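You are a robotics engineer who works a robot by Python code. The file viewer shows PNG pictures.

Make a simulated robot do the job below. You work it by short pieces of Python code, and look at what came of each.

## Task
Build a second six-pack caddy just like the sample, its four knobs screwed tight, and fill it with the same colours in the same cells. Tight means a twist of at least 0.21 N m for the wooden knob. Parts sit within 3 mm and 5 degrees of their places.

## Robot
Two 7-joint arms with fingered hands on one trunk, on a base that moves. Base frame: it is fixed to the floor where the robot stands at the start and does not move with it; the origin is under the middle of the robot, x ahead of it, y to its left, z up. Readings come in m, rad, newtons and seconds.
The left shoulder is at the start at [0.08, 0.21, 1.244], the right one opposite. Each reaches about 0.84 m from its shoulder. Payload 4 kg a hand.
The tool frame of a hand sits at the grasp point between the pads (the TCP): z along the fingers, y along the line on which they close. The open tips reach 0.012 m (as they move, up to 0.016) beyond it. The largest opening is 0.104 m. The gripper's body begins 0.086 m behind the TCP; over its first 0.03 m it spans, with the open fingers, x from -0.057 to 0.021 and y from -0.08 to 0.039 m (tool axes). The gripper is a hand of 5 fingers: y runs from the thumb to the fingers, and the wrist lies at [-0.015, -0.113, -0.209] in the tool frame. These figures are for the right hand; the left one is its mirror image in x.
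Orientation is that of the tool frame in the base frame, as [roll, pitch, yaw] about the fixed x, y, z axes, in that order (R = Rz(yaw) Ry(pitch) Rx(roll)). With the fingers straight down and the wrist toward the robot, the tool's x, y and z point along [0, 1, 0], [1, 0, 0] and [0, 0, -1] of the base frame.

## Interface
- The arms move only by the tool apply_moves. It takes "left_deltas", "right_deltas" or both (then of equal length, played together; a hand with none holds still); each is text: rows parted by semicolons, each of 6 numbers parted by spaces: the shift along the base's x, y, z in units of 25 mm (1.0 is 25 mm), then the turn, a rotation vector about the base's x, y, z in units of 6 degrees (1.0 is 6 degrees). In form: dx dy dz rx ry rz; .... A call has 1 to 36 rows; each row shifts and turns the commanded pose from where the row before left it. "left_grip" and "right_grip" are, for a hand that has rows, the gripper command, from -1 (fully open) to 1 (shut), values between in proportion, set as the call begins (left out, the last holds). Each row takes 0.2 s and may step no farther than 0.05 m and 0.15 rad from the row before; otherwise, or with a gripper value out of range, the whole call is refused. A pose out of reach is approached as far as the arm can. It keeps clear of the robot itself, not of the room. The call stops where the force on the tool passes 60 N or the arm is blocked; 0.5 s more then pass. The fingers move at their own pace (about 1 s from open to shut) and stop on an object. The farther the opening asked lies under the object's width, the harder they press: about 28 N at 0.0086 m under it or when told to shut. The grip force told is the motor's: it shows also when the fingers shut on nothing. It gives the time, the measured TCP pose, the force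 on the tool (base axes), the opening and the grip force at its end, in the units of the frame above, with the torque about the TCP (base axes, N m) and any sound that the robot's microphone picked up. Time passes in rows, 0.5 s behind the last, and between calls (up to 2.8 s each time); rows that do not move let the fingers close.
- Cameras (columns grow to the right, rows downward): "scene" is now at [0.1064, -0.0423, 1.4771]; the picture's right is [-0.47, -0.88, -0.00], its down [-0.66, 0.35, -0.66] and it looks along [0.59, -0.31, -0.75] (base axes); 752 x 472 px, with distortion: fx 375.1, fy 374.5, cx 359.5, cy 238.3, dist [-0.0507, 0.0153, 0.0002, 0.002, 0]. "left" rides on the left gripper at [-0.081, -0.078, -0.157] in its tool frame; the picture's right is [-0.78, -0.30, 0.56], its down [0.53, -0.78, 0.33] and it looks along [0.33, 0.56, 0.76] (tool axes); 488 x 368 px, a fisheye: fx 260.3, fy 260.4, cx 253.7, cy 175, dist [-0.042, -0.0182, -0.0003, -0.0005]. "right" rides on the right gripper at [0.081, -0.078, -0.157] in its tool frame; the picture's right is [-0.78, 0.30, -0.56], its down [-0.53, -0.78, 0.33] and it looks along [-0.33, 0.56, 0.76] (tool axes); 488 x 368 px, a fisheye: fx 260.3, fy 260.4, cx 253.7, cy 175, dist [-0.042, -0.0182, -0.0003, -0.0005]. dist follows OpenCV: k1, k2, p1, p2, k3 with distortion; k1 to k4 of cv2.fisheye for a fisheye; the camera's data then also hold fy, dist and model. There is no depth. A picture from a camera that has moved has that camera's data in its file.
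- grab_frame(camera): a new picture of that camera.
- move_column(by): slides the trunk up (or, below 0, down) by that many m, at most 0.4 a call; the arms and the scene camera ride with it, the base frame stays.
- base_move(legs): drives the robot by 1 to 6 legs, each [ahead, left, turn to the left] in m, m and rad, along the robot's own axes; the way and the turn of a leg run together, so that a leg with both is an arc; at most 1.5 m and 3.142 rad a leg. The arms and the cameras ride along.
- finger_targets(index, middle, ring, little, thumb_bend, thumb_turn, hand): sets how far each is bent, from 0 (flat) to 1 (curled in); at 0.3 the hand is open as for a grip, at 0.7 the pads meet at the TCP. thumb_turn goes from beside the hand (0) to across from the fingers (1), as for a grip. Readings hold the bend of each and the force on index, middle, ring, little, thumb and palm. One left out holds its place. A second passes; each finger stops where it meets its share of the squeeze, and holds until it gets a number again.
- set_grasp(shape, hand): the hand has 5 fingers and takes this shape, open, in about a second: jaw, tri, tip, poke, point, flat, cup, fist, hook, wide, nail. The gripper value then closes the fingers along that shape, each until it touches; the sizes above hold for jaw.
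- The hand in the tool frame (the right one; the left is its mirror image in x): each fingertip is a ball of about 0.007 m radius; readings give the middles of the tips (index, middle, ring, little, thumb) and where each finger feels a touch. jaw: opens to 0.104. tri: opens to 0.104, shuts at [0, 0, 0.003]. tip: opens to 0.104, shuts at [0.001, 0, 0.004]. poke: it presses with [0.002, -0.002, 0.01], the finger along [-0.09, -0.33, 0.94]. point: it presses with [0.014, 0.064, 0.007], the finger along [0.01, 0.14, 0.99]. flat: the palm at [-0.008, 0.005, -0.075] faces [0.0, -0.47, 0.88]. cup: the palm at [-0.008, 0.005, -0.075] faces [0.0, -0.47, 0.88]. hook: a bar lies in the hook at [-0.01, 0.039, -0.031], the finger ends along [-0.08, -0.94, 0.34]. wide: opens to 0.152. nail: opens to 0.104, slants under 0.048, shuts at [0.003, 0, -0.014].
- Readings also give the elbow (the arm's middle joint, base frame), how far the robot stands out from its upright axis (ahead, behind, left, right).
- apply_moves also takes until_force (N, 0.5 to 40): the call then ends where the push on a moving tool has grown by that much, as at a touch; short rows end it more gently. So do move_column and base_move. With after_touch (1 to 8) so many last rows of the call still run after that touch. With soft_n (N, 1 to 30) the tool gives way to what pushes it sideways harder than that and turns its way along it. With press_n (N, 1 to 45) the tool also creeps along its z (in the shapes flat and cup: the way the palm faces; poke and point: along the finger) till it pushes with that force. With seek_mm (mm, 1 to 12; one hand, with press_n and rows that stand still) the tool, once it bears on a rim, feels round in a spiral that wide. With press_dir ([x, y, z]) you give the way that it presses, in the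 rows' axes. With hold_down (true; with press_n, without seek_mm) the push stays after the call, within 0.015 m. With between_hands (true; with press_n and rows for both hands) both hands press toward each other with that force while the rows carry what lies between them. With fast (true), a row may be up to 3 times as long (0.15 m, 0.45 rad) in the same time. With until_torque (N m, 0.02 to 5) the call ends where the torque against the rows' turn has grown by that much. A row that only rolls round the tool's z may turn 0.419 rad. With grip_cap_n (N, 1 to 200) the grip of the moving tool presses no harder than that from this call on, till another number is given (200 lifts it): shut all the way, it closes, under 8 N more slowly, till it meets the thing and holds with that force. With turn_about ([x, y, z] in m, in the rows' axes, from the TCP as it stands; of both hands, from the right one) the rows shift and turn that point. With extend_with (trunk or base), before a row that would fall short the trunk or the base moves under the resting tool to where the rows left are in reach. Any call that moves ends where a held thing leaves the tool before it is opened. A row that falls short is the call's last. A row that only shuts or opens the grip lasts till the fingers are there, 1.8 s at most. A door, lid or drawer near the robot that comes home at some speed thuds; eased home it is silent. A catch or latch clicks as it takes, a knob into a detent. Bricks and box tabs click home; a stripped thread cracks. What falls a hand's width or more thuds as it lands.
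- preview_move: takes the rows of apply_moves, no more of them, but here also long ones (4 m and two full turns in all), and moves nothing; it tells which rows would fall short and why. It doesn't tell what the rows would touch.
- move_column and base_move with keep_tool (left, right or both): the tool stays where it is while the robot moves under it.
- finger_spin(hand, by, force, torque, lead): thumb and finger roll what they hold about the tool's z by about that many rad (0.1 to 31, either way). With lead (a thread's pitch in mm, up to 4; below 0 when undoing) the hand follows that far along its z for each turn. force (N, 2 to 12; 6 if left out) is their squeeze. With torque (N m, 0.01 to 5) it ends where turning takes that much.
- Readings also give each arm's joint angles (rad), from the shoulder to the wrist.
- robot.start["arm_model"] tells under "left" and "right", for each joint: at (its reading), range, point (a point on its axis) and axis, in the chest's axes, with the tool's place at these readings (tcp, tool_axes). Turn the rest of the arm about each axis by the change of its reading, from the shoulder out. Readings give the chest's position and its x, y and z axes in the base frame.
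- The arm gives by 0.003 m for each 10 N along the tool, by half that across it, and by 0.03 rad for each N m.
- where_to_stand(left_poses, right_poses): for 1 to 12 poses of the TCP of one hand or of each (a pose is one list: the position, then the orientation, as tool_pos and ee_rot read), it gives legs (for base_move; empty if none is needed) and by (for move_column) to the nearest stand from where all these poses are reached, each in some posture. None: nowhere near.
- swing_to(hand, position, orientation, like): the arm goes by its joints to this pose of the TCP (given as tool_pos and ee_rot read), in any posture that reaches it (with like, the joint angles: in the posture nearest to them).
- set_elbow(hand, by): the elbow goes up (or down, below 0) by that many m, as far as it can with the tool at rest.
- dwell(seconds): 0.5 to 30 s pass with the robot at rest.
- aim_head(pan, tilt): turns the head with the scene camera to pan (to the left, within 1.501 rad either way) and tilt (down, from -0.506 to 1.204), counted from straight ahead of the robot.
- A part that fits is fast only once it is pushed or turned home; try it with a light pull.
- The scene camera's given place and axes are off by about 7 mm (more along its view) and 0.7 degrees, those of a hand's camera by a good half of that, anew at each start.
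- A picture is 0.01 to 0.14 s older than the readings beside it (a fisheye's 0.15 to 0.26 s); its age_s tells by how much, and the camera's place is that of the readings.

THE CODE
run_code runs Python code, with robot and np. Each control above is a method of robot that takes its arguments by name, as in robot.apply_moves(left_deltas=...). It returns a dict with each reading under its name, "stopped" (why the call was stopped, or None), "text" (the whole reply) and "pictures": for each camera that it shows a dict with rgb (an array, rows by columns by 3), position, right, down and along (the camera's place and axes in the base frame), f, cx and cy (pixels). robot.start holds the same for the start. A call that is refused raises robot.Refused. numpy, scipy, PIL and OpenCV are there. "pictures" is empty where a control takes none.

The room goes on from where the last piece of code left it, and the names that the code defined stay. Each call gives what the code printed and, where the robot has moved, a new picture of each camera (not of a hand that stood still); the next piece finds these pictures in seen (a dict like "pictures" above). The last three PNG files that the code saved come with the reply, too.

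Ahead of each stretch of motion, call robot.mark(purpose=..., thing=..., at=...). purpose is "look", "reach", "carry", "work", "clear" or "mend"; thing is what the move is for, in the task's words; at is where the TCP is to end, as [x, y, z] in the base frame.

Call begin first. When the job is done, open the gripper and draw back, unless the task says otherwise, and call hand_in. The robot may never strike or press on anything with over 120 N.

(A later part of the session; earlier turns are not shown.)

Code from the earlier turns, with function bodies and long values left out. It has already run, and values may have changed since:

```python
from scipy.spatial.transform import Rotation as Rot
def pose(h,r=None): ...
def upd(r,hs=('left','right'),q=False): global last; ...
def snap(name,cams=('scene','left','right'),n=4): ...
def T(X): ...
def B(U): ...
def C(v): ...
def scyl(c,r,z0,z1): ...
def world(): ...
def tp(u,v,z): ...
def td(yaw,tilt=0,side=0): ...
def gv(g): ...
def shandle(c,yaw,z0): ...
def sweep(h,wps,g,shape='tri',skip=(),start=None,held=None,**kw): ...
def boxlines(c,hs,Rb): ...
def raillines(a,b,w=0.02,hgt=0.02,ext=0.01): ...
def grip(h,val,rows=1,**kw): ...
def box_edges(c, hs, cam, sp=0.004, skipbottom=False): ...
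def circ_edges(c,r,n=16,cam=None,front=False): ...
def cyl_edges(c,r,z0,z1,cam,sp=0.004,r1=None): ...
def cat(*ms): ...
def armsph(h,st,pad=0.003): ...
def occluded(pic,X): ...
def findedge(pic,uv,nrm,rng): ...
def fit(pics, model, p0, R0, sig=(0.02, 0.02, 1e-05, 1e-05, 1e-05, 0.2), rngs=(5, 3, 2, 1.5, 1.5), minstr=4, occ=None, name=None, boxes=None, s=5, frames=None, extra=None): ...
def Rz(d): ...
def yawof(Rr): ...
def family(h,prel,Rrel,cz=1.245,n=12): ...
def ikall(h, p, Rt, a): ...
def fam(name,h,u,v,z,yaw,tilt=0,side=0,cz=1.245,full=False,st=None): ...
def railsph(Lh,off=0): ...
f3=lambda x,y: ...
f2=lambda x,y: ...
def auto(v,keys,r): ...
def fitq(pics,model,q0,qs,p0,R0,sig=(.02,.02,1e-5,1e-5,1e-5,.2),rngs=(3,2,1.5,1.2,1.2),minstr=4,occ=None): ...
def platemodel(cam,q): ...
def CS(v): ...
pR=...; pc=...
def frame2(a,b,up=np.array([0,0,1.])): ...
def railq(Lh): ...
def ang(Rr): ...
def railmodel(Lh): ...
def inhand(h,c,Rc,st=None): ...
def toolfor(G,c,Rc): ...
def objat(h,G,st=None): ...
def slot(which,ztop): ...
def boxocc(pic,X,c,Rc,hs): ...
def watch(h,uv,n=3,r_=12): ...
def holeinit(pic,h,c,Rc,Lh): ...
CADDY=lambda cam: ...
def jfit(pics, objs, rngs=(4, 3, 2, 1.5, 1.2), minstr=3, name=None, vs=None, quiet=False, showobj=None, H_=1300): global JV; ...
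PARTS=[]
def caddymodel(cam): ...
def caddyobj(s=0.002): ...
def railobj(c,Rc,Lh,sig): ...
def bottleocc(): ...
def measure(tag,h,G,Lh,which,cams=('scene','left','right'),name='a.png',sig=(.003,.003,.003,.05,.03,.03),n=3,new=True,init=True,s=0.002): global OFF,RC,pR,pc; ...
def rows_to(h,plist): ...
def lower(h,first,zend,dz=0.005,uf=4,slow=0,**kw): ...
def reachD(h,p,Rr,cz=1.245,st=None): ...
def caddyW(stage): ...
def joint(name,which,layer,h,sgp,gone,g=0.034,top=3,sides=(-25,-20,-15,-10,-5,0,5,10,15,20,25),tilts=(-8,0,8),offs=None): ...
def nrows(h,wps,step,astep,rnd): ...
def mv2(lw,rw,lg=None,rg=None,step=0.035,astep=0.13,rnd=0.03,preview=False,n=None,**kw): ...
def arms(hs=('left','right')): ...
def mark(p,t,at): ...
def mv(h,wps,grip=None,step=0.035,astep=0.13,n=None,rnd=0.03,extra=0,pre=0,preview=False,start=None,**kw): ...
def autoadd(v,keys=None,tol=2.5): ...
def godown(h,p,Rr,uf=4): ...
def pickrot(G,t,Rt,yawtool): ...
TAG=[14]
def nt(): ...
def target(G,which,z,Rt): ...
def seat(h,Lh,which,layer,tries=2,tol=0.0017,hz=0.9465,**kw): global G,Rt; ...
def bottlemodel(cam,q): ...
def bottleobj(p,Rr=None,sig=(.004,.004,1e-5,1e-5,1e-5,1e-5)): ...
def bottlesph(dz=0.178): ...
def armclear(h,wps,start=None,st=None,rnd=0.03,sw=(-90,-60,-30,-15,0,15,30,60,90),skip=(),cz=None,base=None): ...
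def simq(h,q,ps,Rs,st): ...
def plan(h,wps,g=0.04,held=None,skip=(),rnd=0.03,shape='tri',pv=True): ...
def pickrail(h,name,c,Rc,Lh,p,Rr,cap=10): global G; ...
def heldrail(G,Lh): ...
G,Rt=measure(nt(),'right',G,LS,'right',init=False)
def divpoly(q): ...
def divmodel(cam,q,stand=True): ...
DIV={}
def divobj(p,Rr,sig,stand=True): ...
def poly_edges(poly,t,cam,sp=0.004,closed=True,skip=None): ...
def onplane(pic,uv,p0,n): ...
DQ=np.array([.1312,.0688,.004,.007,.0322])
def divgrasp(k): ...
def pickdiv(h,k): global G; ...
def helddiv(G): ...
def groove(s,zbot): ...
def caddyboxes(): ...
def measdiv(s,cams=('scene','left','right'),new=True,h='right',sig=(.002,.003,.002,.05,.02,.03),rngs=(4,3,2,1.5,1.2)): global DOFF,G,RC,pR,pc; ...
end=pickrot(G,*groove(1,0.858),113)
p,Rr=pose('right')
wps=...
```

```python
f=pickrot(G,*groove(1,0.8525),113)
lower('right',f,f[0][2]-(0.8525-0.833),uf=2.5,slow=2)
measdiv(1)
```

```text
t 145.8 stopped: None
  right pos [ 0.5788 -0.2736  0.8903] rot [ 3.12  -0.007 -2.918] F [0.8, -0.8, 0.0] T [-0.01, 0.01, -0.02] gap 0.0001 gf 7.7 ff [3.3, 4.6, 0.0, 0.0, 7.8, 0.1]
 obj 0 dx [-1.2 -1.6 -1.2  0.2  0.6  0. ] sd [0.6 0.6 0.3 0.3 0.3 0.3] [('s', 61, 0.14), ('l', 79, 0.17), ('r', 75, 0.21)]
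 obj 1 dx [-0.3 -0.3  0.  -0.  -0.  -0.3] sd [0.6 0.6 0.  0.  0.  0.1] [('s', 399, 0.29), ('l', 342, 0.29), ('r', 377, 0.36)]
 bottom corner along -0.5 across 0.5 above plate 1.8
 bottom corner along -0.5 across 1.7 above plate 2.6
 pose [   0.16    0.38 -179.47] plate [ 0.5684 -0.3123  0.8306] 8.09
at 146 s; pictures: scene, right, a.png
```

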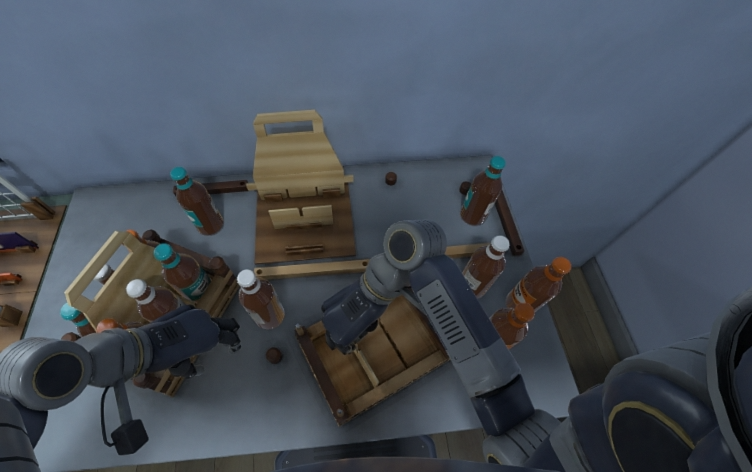

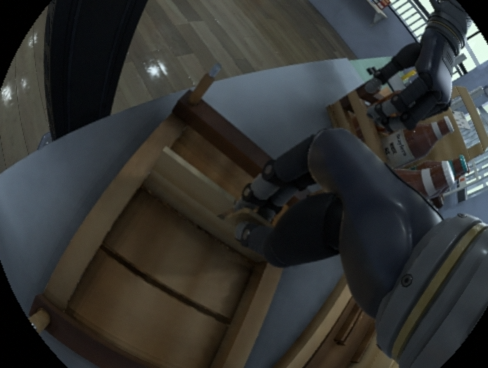

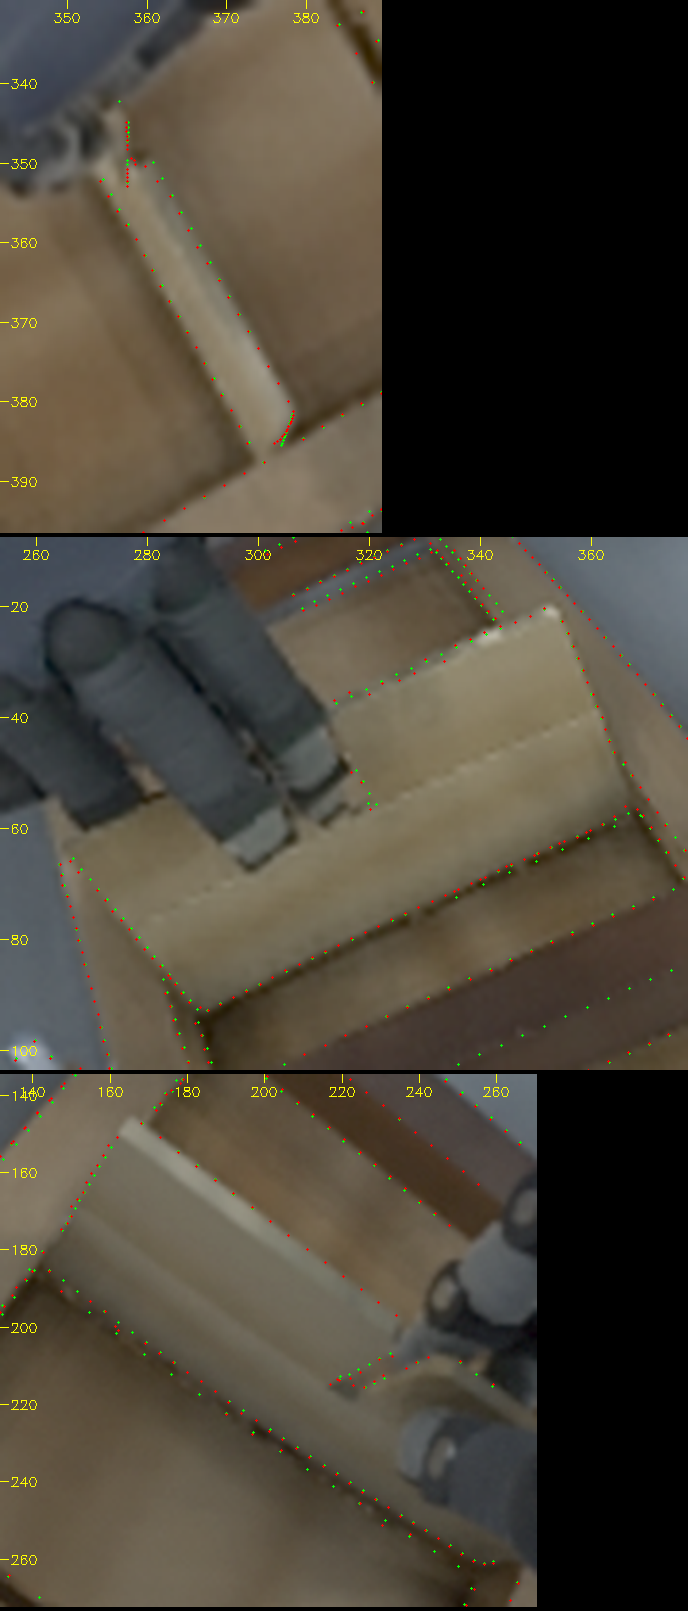

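```python
f=pickrot(G,*groove(1,0.8322),113); p,Rr=pose('right'); f=(f[0],Rot.from_rotvec((f[1]*Rr.inv()).as_rotvec()*0.6)*Rr)
lower('right',f,f[0][2]-0.011,dz=0.0015,uf=2.5)
measdiv(1)
```

```text
t 147.6 stopped: stopped in row 6 (right hand): the force on the tool changed by as much as was asked; the commanded pose now lies on the row's line, as far along as the tool got
  right pos [ 0.5806 -0.2749  0.8848] rot [ 3.121 -0.003 -2.926] F [0.3, 0.2, 0.2] T [-0.03, -0.02, 0.01] gap 0.0001 gf 8.3 ff [3.5, 4.7, 0.0, 0.1, 8.2, 0.1]
 obj 0 dx [ 1.4  0.5  0.  -0.8 -0.2 -0.4] sd [0.6 0.7 0.5 1.1 0.6 0.4] [('s', 39, 0.12), ('l', 51, 0.19), ('r', 41, 0.15)]
 obj 1 dx [-0.3  0.1  0.  -0.  -0.  -0.1] sd [0.6 0.6 0.  0.  0.  0.1] [('s', 409, 0.3), ('l', 367, 0.29), ('r', 380, 0.39)]
 bottom corner along -0.1 across 0.3 above plate -3.8
 bottom corner along -0.1 across -0.2 above plate -3.0
 pose [ -0.61   0.36 179.77] plate [ 0.5681 -0.3122  0.8306] 8.01
at 148 s; pictures: scene, right, a.png
```

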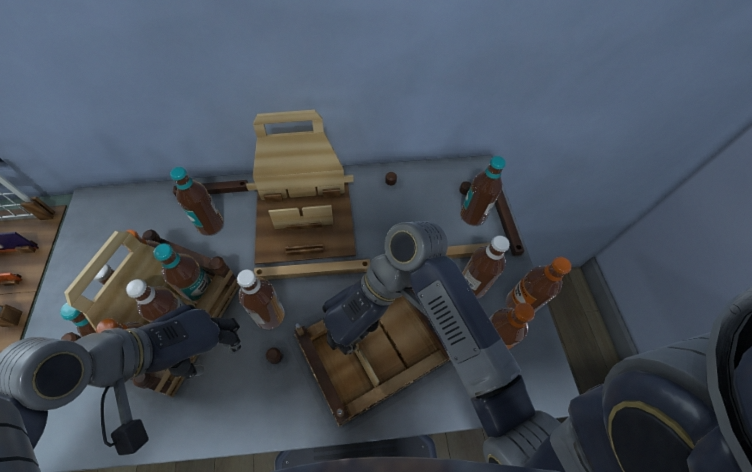

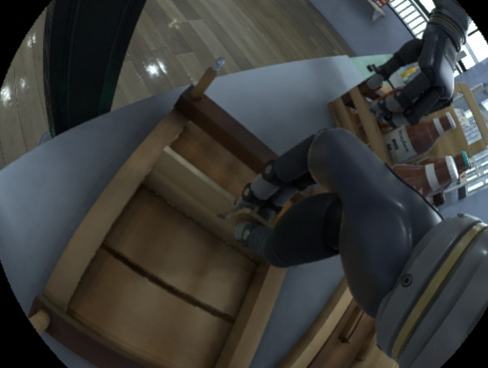

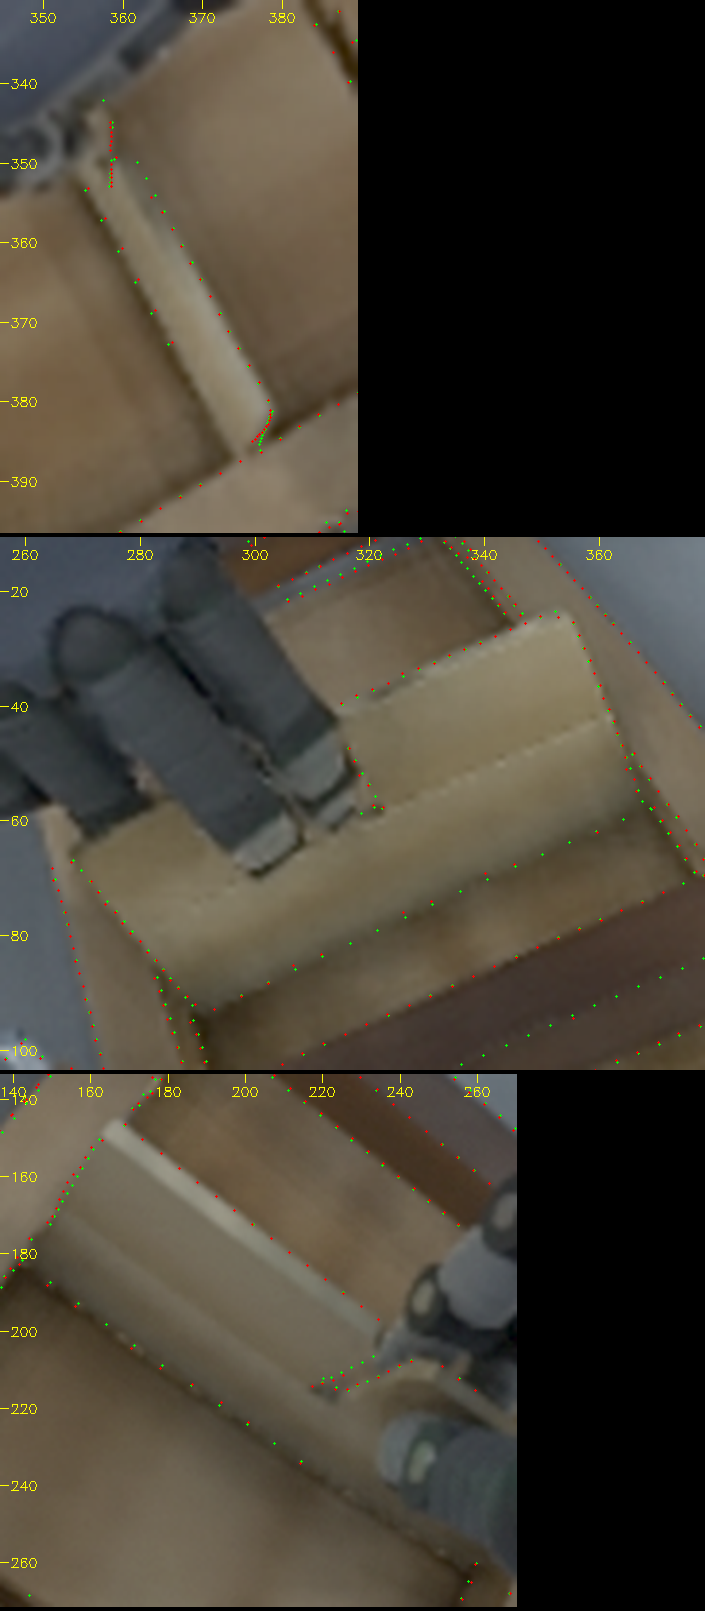

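```python
mark('work','cross divider',pose('right')[0]-[0,0,0.001])
p,Rr=pose('right')
lower('right',(p-[0,0,0.001],Rr),p[2]-0.006,dz=0.001,uf=5)
measdiv(1)
```

```text
t 148.8 stopped: stopped in row 3 (right hand): the force on the tool changed by as much as was asked; the commanded pose now lies on the row's line, as far along as the tool got
  right pos [ 0.5807 -0.2746  0.8845] rot [ 3.122 -0.006 -2.923] F [0.1, -0.2, 1.8] T [0.02, 0.01, 0.0] gap 0.0 gf 8.1 ff [3.2, 4.8, 0.1, 0.0, 8.1, 0.1]
 obj 0 dx [ 0.3 -0.4  0.1  0.5  0.3 -0.3] sd [0.7 0.7 0.5 1.1 0.6 0.4] [('s', 40, 0.15), ('l', 48, 0.24), ('r', 39, 0.19)]
 obj 1 dx [-0. -0.  0. -0. -0. -0.] sd [0.6 0.6 0.  0.  0.  0.1] [('s', 407, 0.29), ('l', 374, 0.3), ('r', 375, 0.3)]
 bottom corner along -0.0 across 0.3 above plate -4.0
 bottom corner along -0.0 across -0.5 above plate -3.0
 pose [ -0.02   0.47 179.63] plate [ 0.568  -0.3122  0.8306] 8.0
at 149 s; pictures: scene, a.png
```

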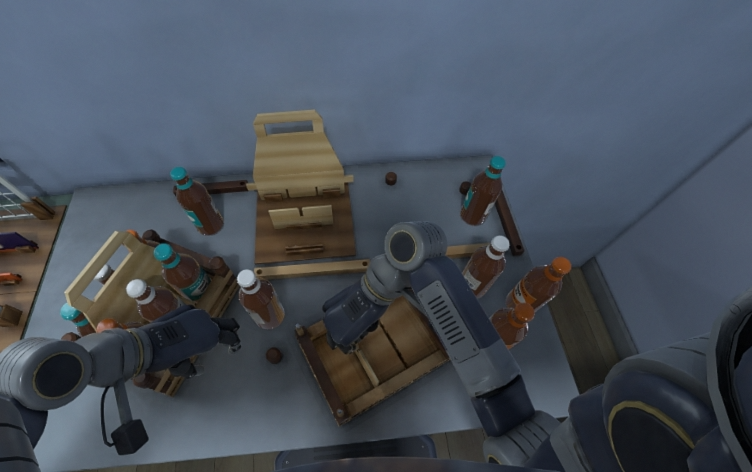

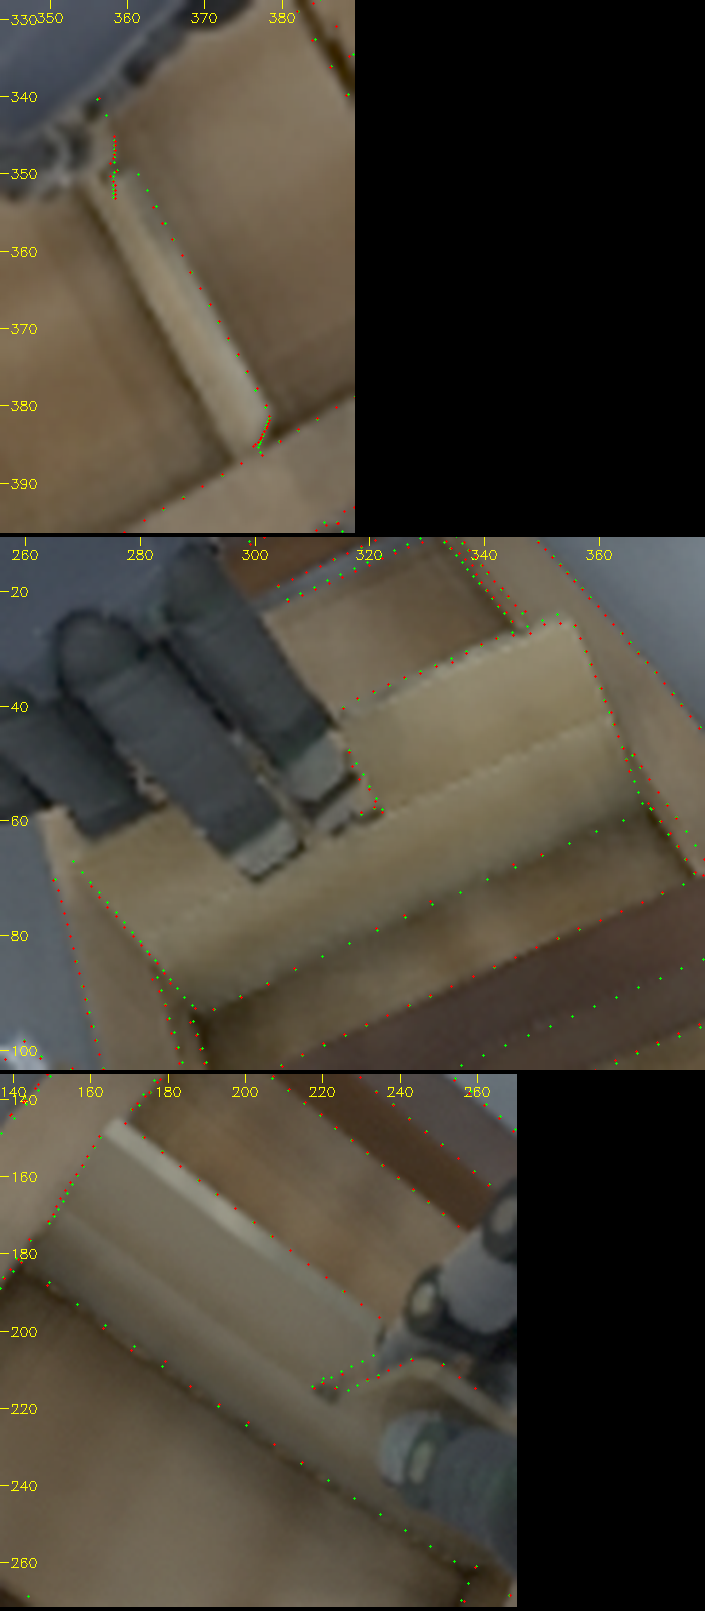

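```python
p,Rr=pose('right'); mark('clear','cross divider',p+[0,0,0.07])
grip('right',gv(0.028))
PARTS.append(([0,0.034,0.0325],[0.0656,0.002,0.0325])); caddyboxes()
pg,Rg=divgrasp('div2')
wps=[(p+[0,0,0.075],Rr),(tp(0.75,-0.11,0.985),td(60)),(pg+[0,0,0.07]-B([0.015,0,0]),Rg),(pg+[0,0,0.036],Rg)]
mark('reach','cross divider',pg)
if plan('right',wps,0.028,rnd=0.025):
    mv('right',wps,rnd=0.025); arms(('right',))
    t=nt(); snap(t,n=3)
    o=jfit([C(t+'s'),C(t+'r')],[divobj(*DIV['div2'],(.002,.002,.001,.01,1e-5,.02))],name='a.png'); DIV['div2']=o[0]; print(T(o[0][0]),ang(o[0][1]))
def checkdiv(t,ss=(1,),name='b.png',cams='slr'):
    global pc,pR
    keep=list(PARTS); PARTS[:]=[x for x in PARTS if x[1][1]!=0.002]
    try: o=jfit([C(t+c) for c in cams],[divobj(pc+pR.apply([0,s*0.034,-0.0035]),pR,(.001,.0005,.001,.08,.005,.01),False)|{'model':(lambda cam:(lambda m:(m[0]+[0,0,DQ[1]],m[1]))(divmodel(cam-[0,0,DQ[1]],DQ,False))),'occ':[([0,0,0.034],[0.065,0.002,0.034])]} for s in ss]+[caddyobj()]+bottleocc(),name=name,showobj=list(range(len(ss))))
    finally: PARTS[:]=keep
    pc,pR=o[len(ss)]
    for s,(a,Ra) in zip(ss,o): print('div',s,'bottom',np.round(pR.inv().apply(a-pc)*1e3,1),'top',np.round(pR.inv().apply(a+Ra.apply([0,0,DQ[1]])-pc)*1e3,1),ang(pR.inv()*Ra))
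checkdiv(t)
```

```text
t 150.3 stopped: None
  right pos [ 0.5818 -0.2749  0.8839] rot [ 3.121 -0.005 -2.926] F [-1.1, -0.7, 0.3] T [-0.01, 0.01, -0.01] gap 0.0276 gf 0.0 ff [0.0, 0.1, 0.0, 0.1, 0.0, 0.0]
hand clear [(10, 'cp4', 1), (19, 'div2', 64), (34, 'handle', 64), (35, 'cp2', 0)] of 65
arm clear [(71, 'bO2'), (86, 'tD'), (125, 'bW1')] end q [-0.47  0.56 -0.18  1.16 -0.3  -1.2   0.7 ] elbow [ 0.57 -0.25  1.07]
22 every row is in reach
t 155.2 stopped: None
  right pos [ 0.8737 -0.284   0.9197] rot [-3.138  0.003  1.311] F [-0.2, 0.1, 0.0] T [0.01, 0.02, 0.0] gap 0.0276 gf 0.1 ff [0.0, 0.0, 0.0, 0.0, 0.0, 0.0]
   right q [-0.476, 0.569, -0.194, 1.159, -0.297, -1.21, 0.696] elbow [ 0.571 -0.246  1.067] tcp [ 0.917 -0.053  0.92 ] chest 1.3306
 obj 0 dx [ 0.2 -0.9  0.5 -0.2 -0.   0. ] sd [0.9 0.9 0.8 0.4 0.  0.3] [('s', 30, 0.05), ('r', 60, 0.11)]
[ 0.9181 -0.035   0.8959] [ 0.67  0.01 74.85]
 obj 0 dx [ 0.3  0.1  0.3  0.2 -0.   0.2] sd [0.7 0.5 0.5 0.6 0.3 0.2] [('s', 67, 0.08), ('l', 66, 0.21)]
 obj 1 dx [ 0.4 -0.2  0.   0.  -0.   0. ] sd [0.7 0.6 0.  0.  0.  0.1] [('s', 442, 0.29), ('l', 489, 0.28)]
div 1 bottom [-0.2 34.3 -3.2] top [-0.2 34.1 65.6] [ 0.15 -0.03  0.19]
at 155 s; pictures: scene, right, a.png, b.png
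```

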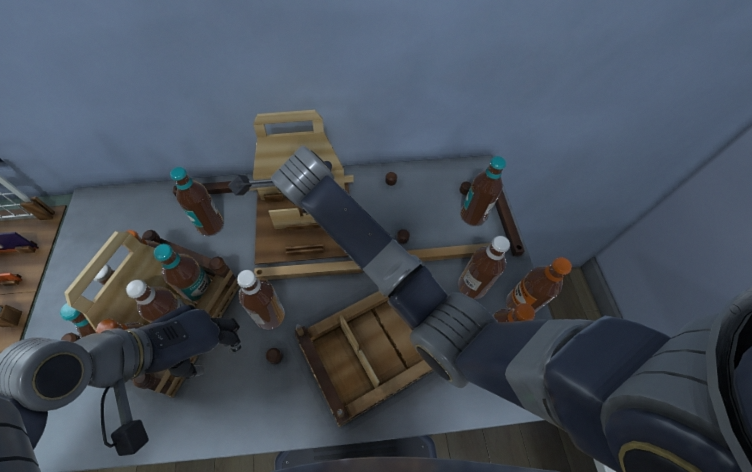

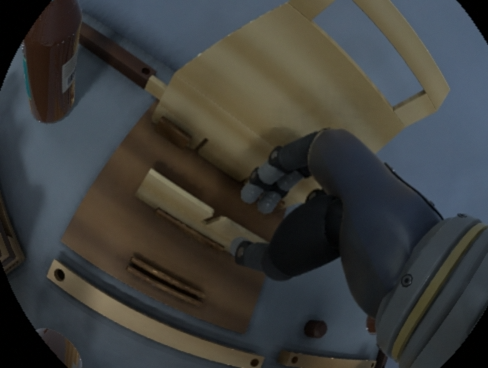

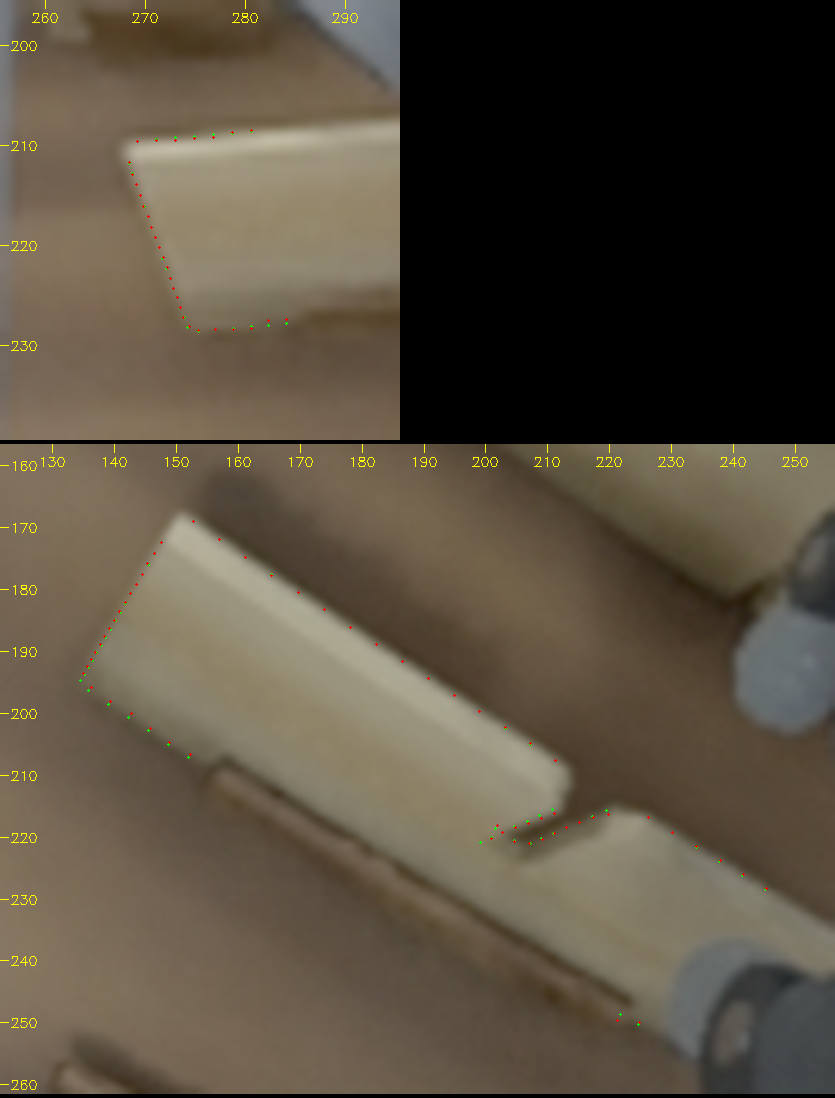

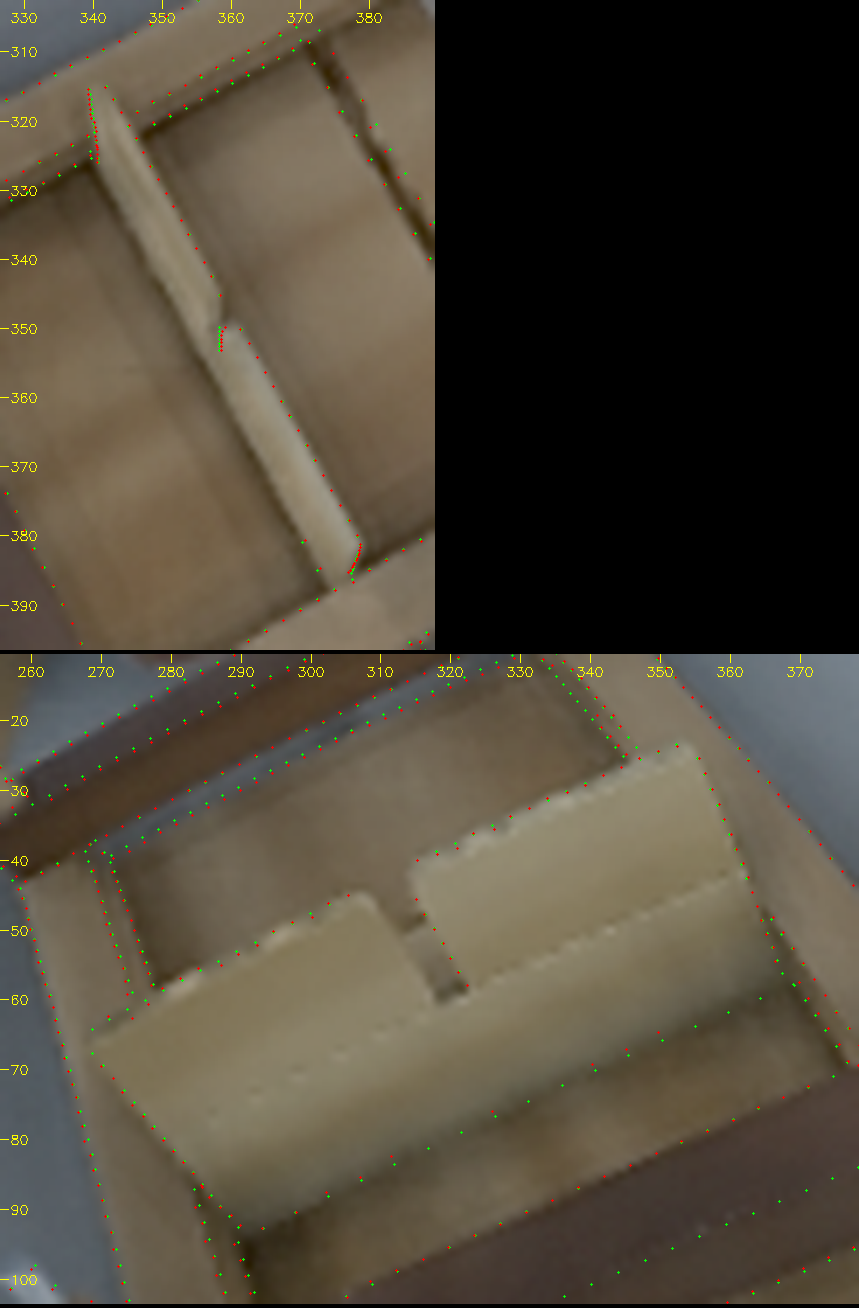

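```python
if pickdiv('right','div2'):
    p,Rr=pose('right'); end=pickrot(G,*groove(-1,0.858),113)
    wps=[(p+[0,0,0.06],Rr),(tp(0.86,-0.09,1.005),td(15)),(np.r_[end[0][:2],1.005]+B([0.02,0,0]),end[1]),(np.r_[end[0][:2],0.97],end[1]),end]
    if plan('right',wps,0.01,helddiv(G)):
        mark('carry','cross divider',pickrot(G,*groove(-1,0.827),113)[0])
        mv('right',wps,step=0.028); arms(('right',)); measdiv(-1,rngs=(6,4,3,2,1.5,1.2))
```

```text
t 157.0 stopped: None
  right pos [ 0.8721 -0.2852  0.8846] rot [3.14  0.003 1.306] F [-0.5, 0.7, 0.8] T [-0.02, 0.0, -0.02] gap 0.0276 gf 0.1 ff [0.0, 0.0, 0.1, 0.0, 0.1, 0.1]
t 158.7 stopped: None
  right pos [ 0.8724 -0.2852  0.8847] rot [3.14  0.003 1.306] F [0.7, 0.4, 1.0] T [-0.02, 0.01, -0.01] gap 0.0011 gf 8.7 ff [4.4, 2.9, 0.0, 0.0, 7.0, 0.0]
[[0.0084, 0.0009, 0.0042], [-0.009, 0.0008, 0.0043], None, None, [0.0003, -0.0038, 0.0023]] [[0.0088, 0.0059, 0.0043], [-0.0089, 0.0063, 0.0033], [-0.0256, -0.0065, -0.0585], [-0.036, -0.0083, -0.0647], [-0.0002, -0.0094, 0.002]]
 obj 0 dx [-0.7  2.8  0.2 -2.1  0.   0.1] sd [0.8 0.9 0.8 0.5 0.3 0.4] [('s', 26, 0.08), ('r', 57, 0.08)]
[ 0.9152 -0.0356  0.8961] [-1.44  0.03 74.94] [ 0.0188 -0.0011 -0.0114] [178.65   0.14  -0.12]
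hand clear [(40, 'handle', 0), (45, 'cp4', 67), (62, 'cp3', 67), (62, 'tC', 67)] of 68
held clear [(8, 'cp0', 67), (8, 'cp1', 67), (53, 'cp4', 37), (63, 'cp3', 66)]
arm clear [(62, 'bO2'), (84, 'tD'), (102, 'bW1')] end q [ 0.34  0.05 -0.48  1.79  0.67 -1.93 -1.62] elbow [ 0.43 -0.32  1.03]
24 every row is in reach
t 164.4 stopped: None
  right pos [ 0.5905 -0.3441  0.9169] rot [-3.124 -0.002 -3.   ] F [0.1, -0.7, -0.4] T [0.01, 0.01, 0.01] gap 0.0001 gf 8.1 ff [4.3, 3.3, 0.0, 0.0, 7.6, 0.0]
   right q [0.695, 0.063, -0.85, 1.794, 0.702, -1.922, -1.6] elbow [ 0.435 -0.323  1.03 ] tcp [ 0.658 -0.183  0.917] chest 1.3305
 obj 0 dx [-0.5  0.  -2.1  4.6 -1.4  1.8] sd [0.6 0.6 0.3 0.3 0.3 0.2] [('s', 67, 0.18), ('l', 74, 0.2), ('r', 76, 0.17)]
 obj 1 dx [-0.7  0.6  0.   0.  -0.   0. ] sd [0.6 0.6 0.  0.  0.  0.1] [('s', 712, 0.31), ('l', 435, 0.28), ('r', 532, 0.28)]
 bottom corner along -2.1 across -9.3 above plate 29.1
 bottom corner along -2.2 across -4.9 above plate 25.2
 pose [   4.19   -1.69 -178.05] plate [ 0.5678 -0.3119  0.8306] 8.04
at 164 s; pictures: scene, right, a.png
```

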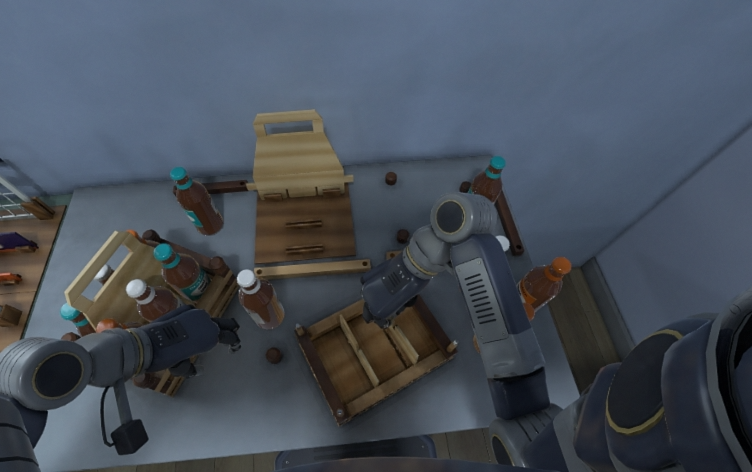

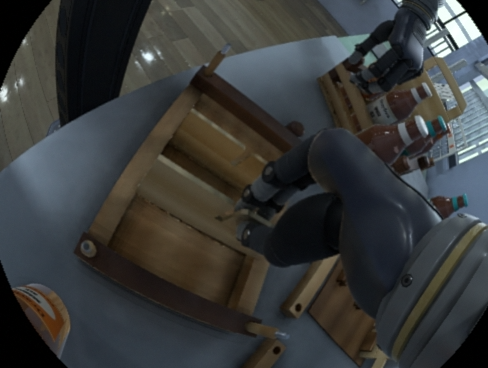

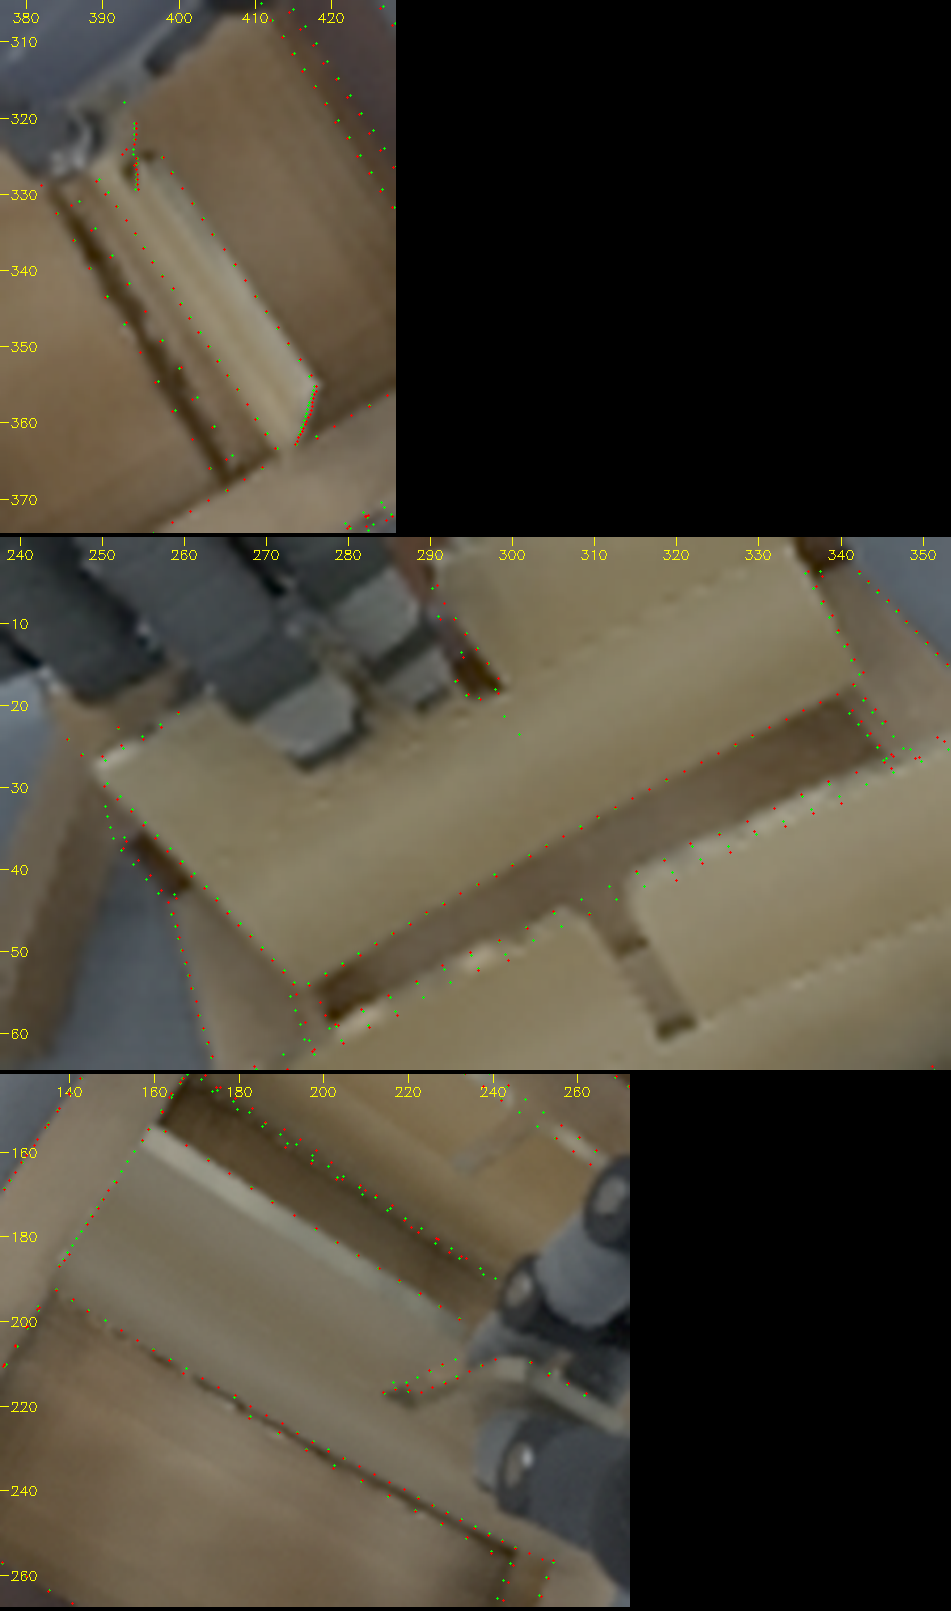

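```python
mv('right',[pickrot(G,*groove(-1,0.8545),113)],n=2)
measdiv(-1)
al=np.mean([b[0]-np.sign(b[0])*DQ[0]/2 for b in DOFF])
if abs(al)<0.002:
    f=pickrot(G,*groove(-1,0.853),113)
    lower('right',f,f[0][2]-(0.853-0.833),uf=2.5,slow=2)
    measdiv(-1)
```

```text
t 165.3 stopped: None
  right pos [ 0.5923 -0.3419  0.9133] rot [ 3.089  0.024 -3.04 ] F [0.4, -0.9, 0.5] T [-0.03, 0.04, 0.02] gap 0.0001 gf 8.0 ff [4.3, 3.3, 0.0, 0.1, 7.6, 0.0]
 obj 0 dx [ 0.8 -1.7 -2.   2.7  0.  -0. ] sd [0.6 0.6 0.3 0.3 0.3 0.3] [('s', 67, 0.73), ('l', 82, 0.22), ('r', 76, 0.21)]
 obj 1 dx [ 0.6  0.3  0.  -0.  -0.   0.1] sd [0.6 0.6 0.  0.  0.  0.1] [('s', 709, 0.31), ('l', 431, 0.25), ('r', 549, 0.32)]
 bottom corner along -0.0 across -1.6 above plate 20.9
 bottom corner along -0.0 across -2.4 above plate 20.7
 pose [  2.87  -0.07 179.67] plate [ 0.5683 -0.3116  0.8306] 8.12
t 167.0 stopped: None
  right pos [ 0.5928 -0.3422  0.8952] rot [ 3.039  0.023 -3.035] F [-0.1, -0.3, -1.3] T [0.0, 0.01, -0.03] gap 0.0001 gf 8.4 ff [3.9, 3.9, 0.0, 0.1, 7.7, 0.0]
 obj 0 dx [-0.4  2.6  2.4 -4.5 -0.5  1. ] sd [0.6 0.6 0.3 0.3 0.3 0.3] [('s', 67, 0.13), ('l', 51, 0.23), ('r', 83, 0.16)]
 obj 1 dx [-0.5 -0.5  0.  -0.  -0.  -0.1] sd [0.6 0.6 0.  0.  0.  0.1] [('s', 697, 0.31), ('l', 443, 0.31), ('r', 622, 0.36)]
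 bottom corner along 0.8 across 2.6 above plate 5.8
 bottom corner along 0.7 across 5.2 above plate 4.7
 pose [  -4.5    -0.51 -178.86] plate [ 0.5678 -0.3121  0.8306] 8.05
at 167 s; pictures: scene, right, a.png
```

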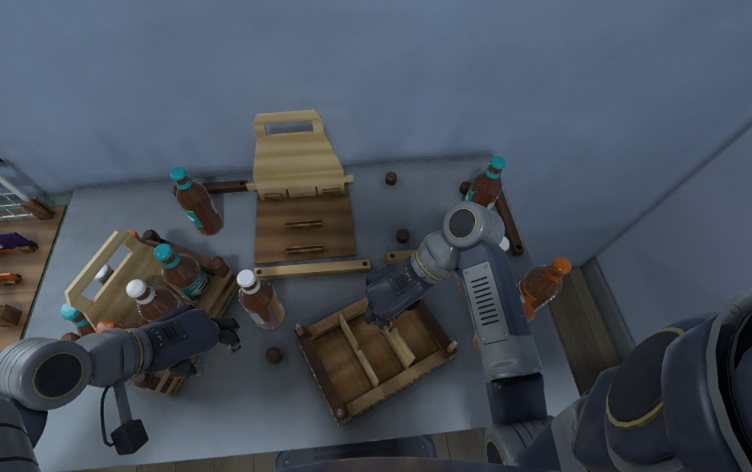

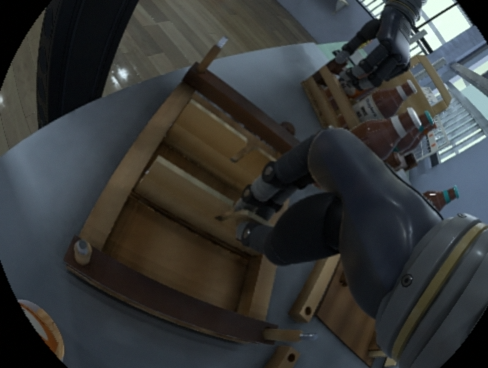

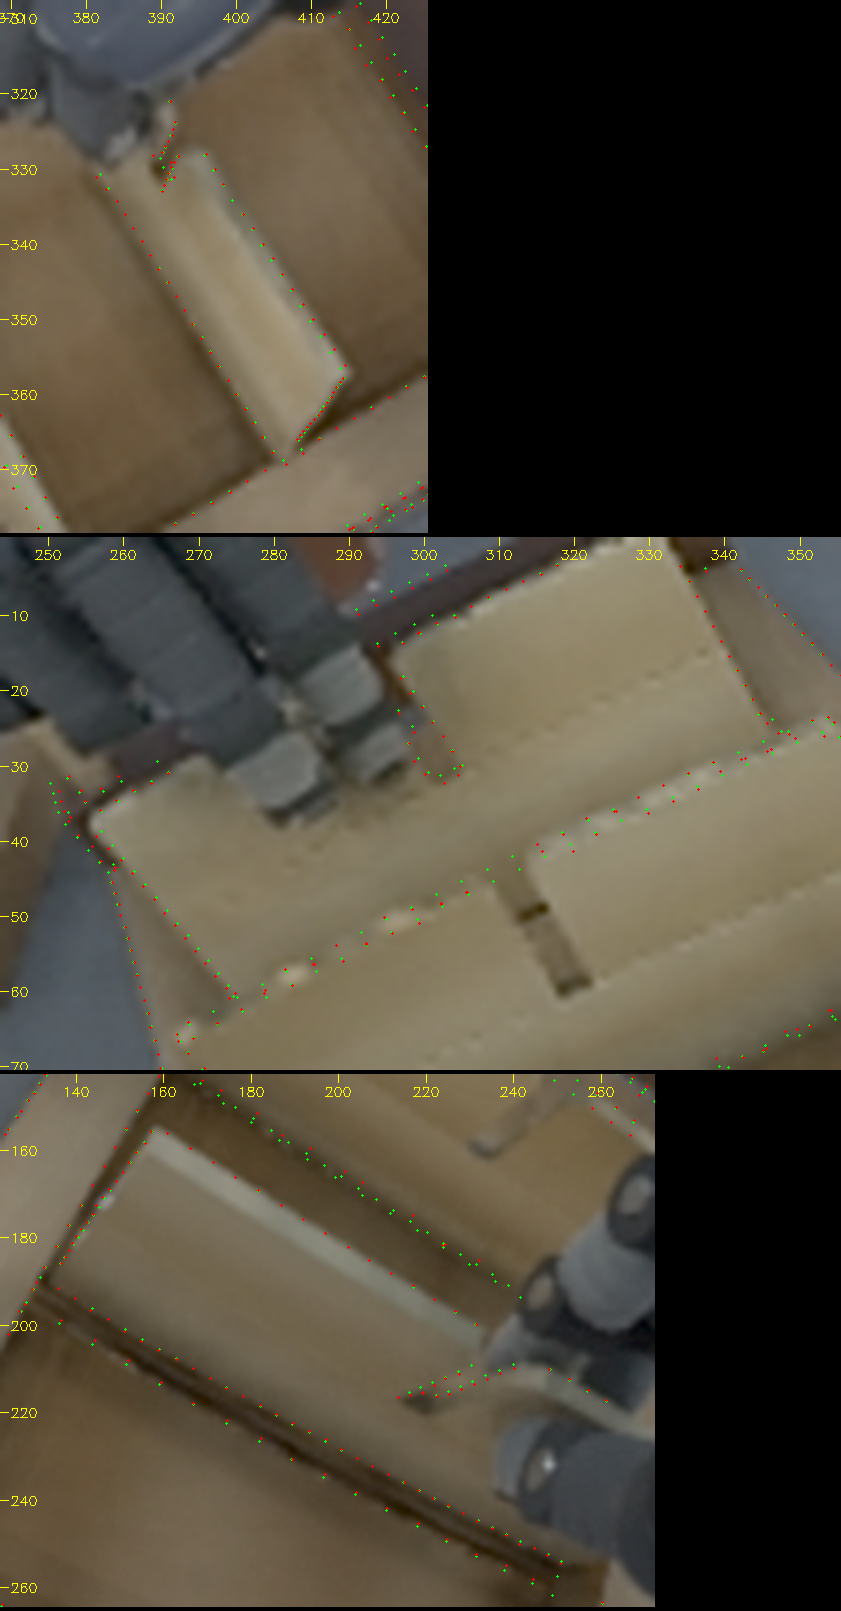

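```python
import inspect
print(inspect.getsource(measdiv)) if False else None
mark('carry','cross divider',pickrot(G,*groove(-1,0.833),113)[0])
mv('right',[pickrot(G,*groove(-1,0.833),113)],n=2); measdiv(-1)
```

```text
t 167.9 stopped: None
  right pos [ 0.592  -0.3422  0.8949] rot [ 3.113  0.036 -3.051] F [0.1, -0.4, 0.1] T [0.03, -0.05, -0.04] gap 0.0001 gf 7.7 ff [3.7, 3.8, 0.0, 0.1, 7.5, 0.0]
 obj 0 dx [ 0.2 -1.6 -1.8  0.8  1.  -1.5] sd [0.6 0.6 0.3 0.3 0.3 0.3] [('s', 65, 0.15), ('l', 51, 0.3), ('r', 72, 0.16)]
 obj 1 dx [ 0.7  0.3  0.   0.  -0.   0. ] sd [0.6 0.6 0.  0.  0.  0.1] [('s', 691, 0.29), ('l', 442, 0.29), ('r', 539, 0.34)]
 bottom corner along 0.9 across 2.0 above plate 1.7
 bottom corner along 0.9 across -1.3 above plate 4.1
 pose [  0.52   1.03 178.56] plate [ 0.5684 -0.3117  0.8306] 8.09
at 168 s; pictures: scene, right, a.png
```

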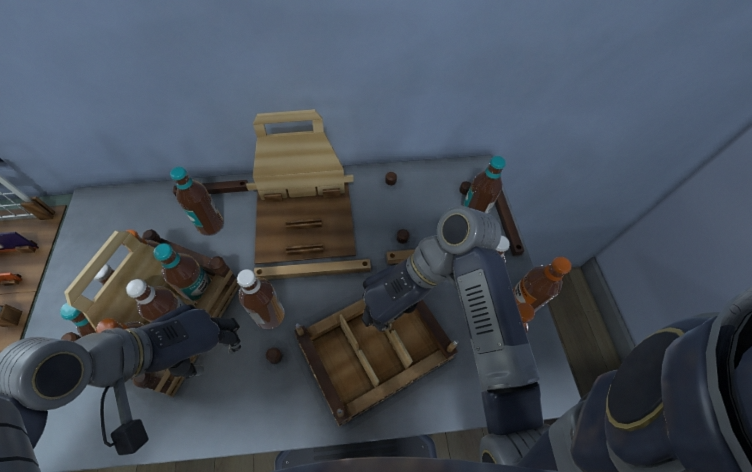

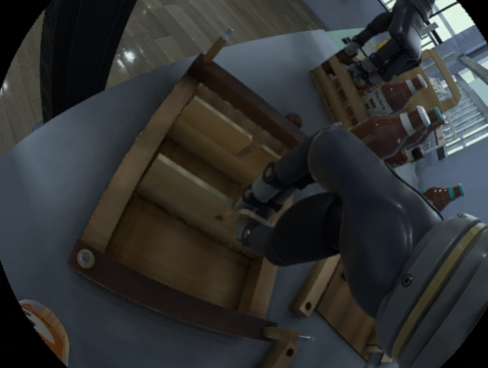

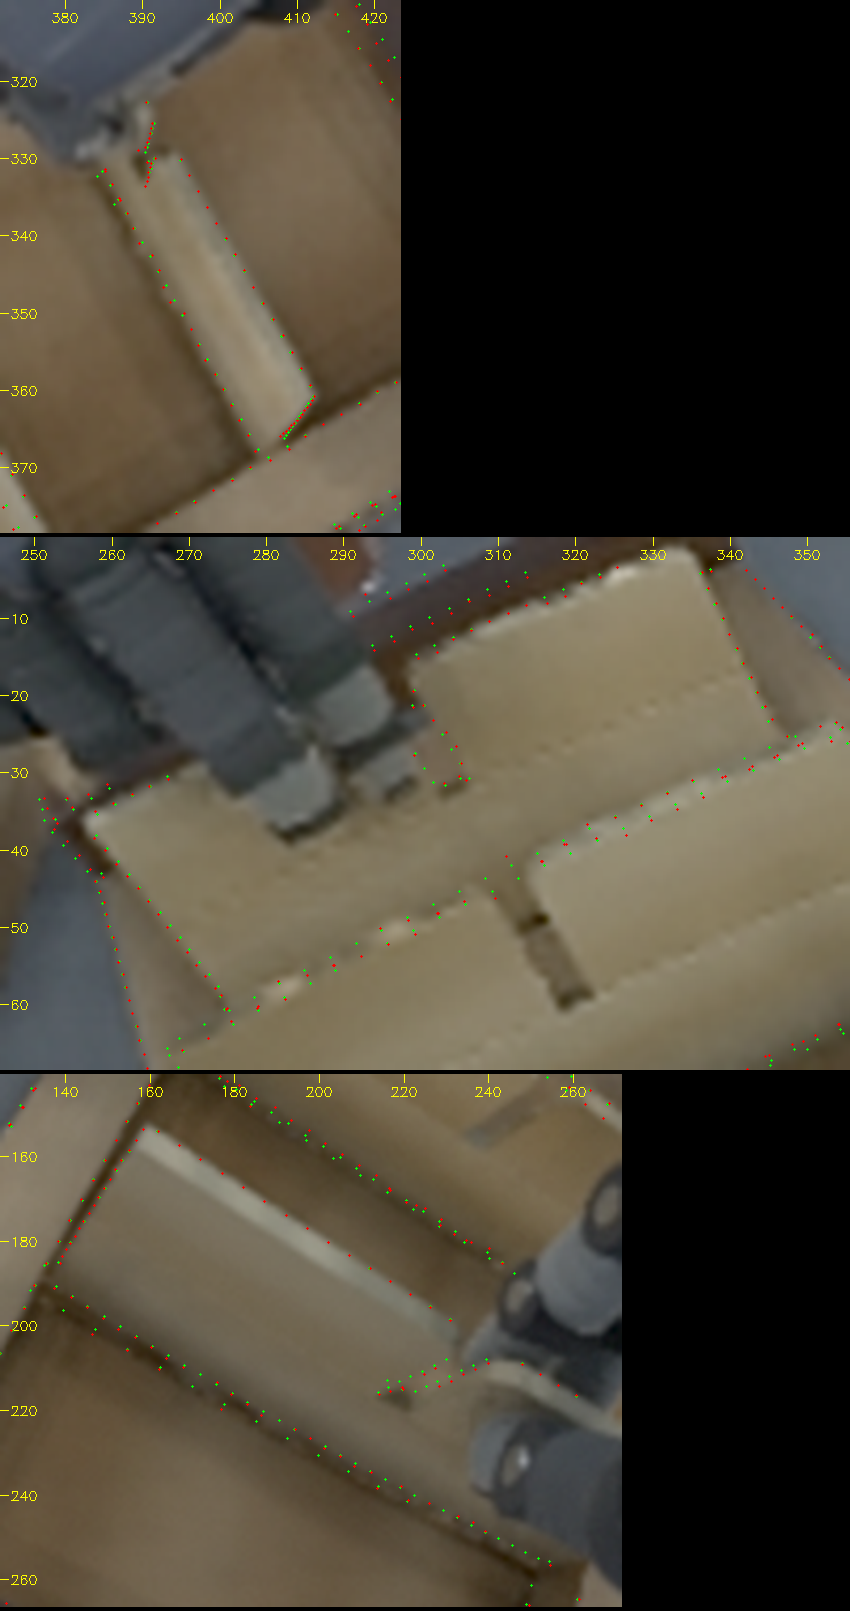

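```python
f=pickrot(G,*groove(-1,0.8322),113); print(f[0]); lower('right',f,f[0][2]-0.011,dz=0.0015,uf=2.5); measdiv(-1)
```

```text
[ 0.5923 -0.3426  0.8933]
t 169.8 stopped: stopped in row 7 (right hand): the force on the tool changed by as much as was asked; the commanded pose now lies on the row's line, as far along as the tool got
  right pos [ 0.5921 -0.3423  0.8857] rot [ 3.109  0.02  -3.028] F [0.4, -0.7, 1.2] T [0.0, 0.04, -0.02] gap 0.0001 gf 8.4 ff [4.0, 4.0, 0.0, 0.0, 8.0, 0.0]
 obj 0 dx [ 0.1  0.1  1.8 -0.6 -0.3 -0.1] sd [0.6 0.6 0.4 1.1 0.3 0.3] [('s', 43, 0.15), ('l', 51, 0.22), ('r', 41, 0.08)]
 obj 1 dx [-0.5  0.4  0.  -0.  -0.  -0. ] sd [0.6 0.6 0.  0.  0.  0.1] [('s', 699, 0.33), ('l', 436, 0.28), ('r', 521, 0.26)]
 bottom corner along 0.0 across 0.4 above plate -4.1
 bottom corner along 0.0 across 0.0 above plate -4.4
 pose [ -0.29  -0.13 179.83] plate [ 0.5679 -0.3113  0.8306] 8.09
at 170 s; pictures: scene, right, a.png
```

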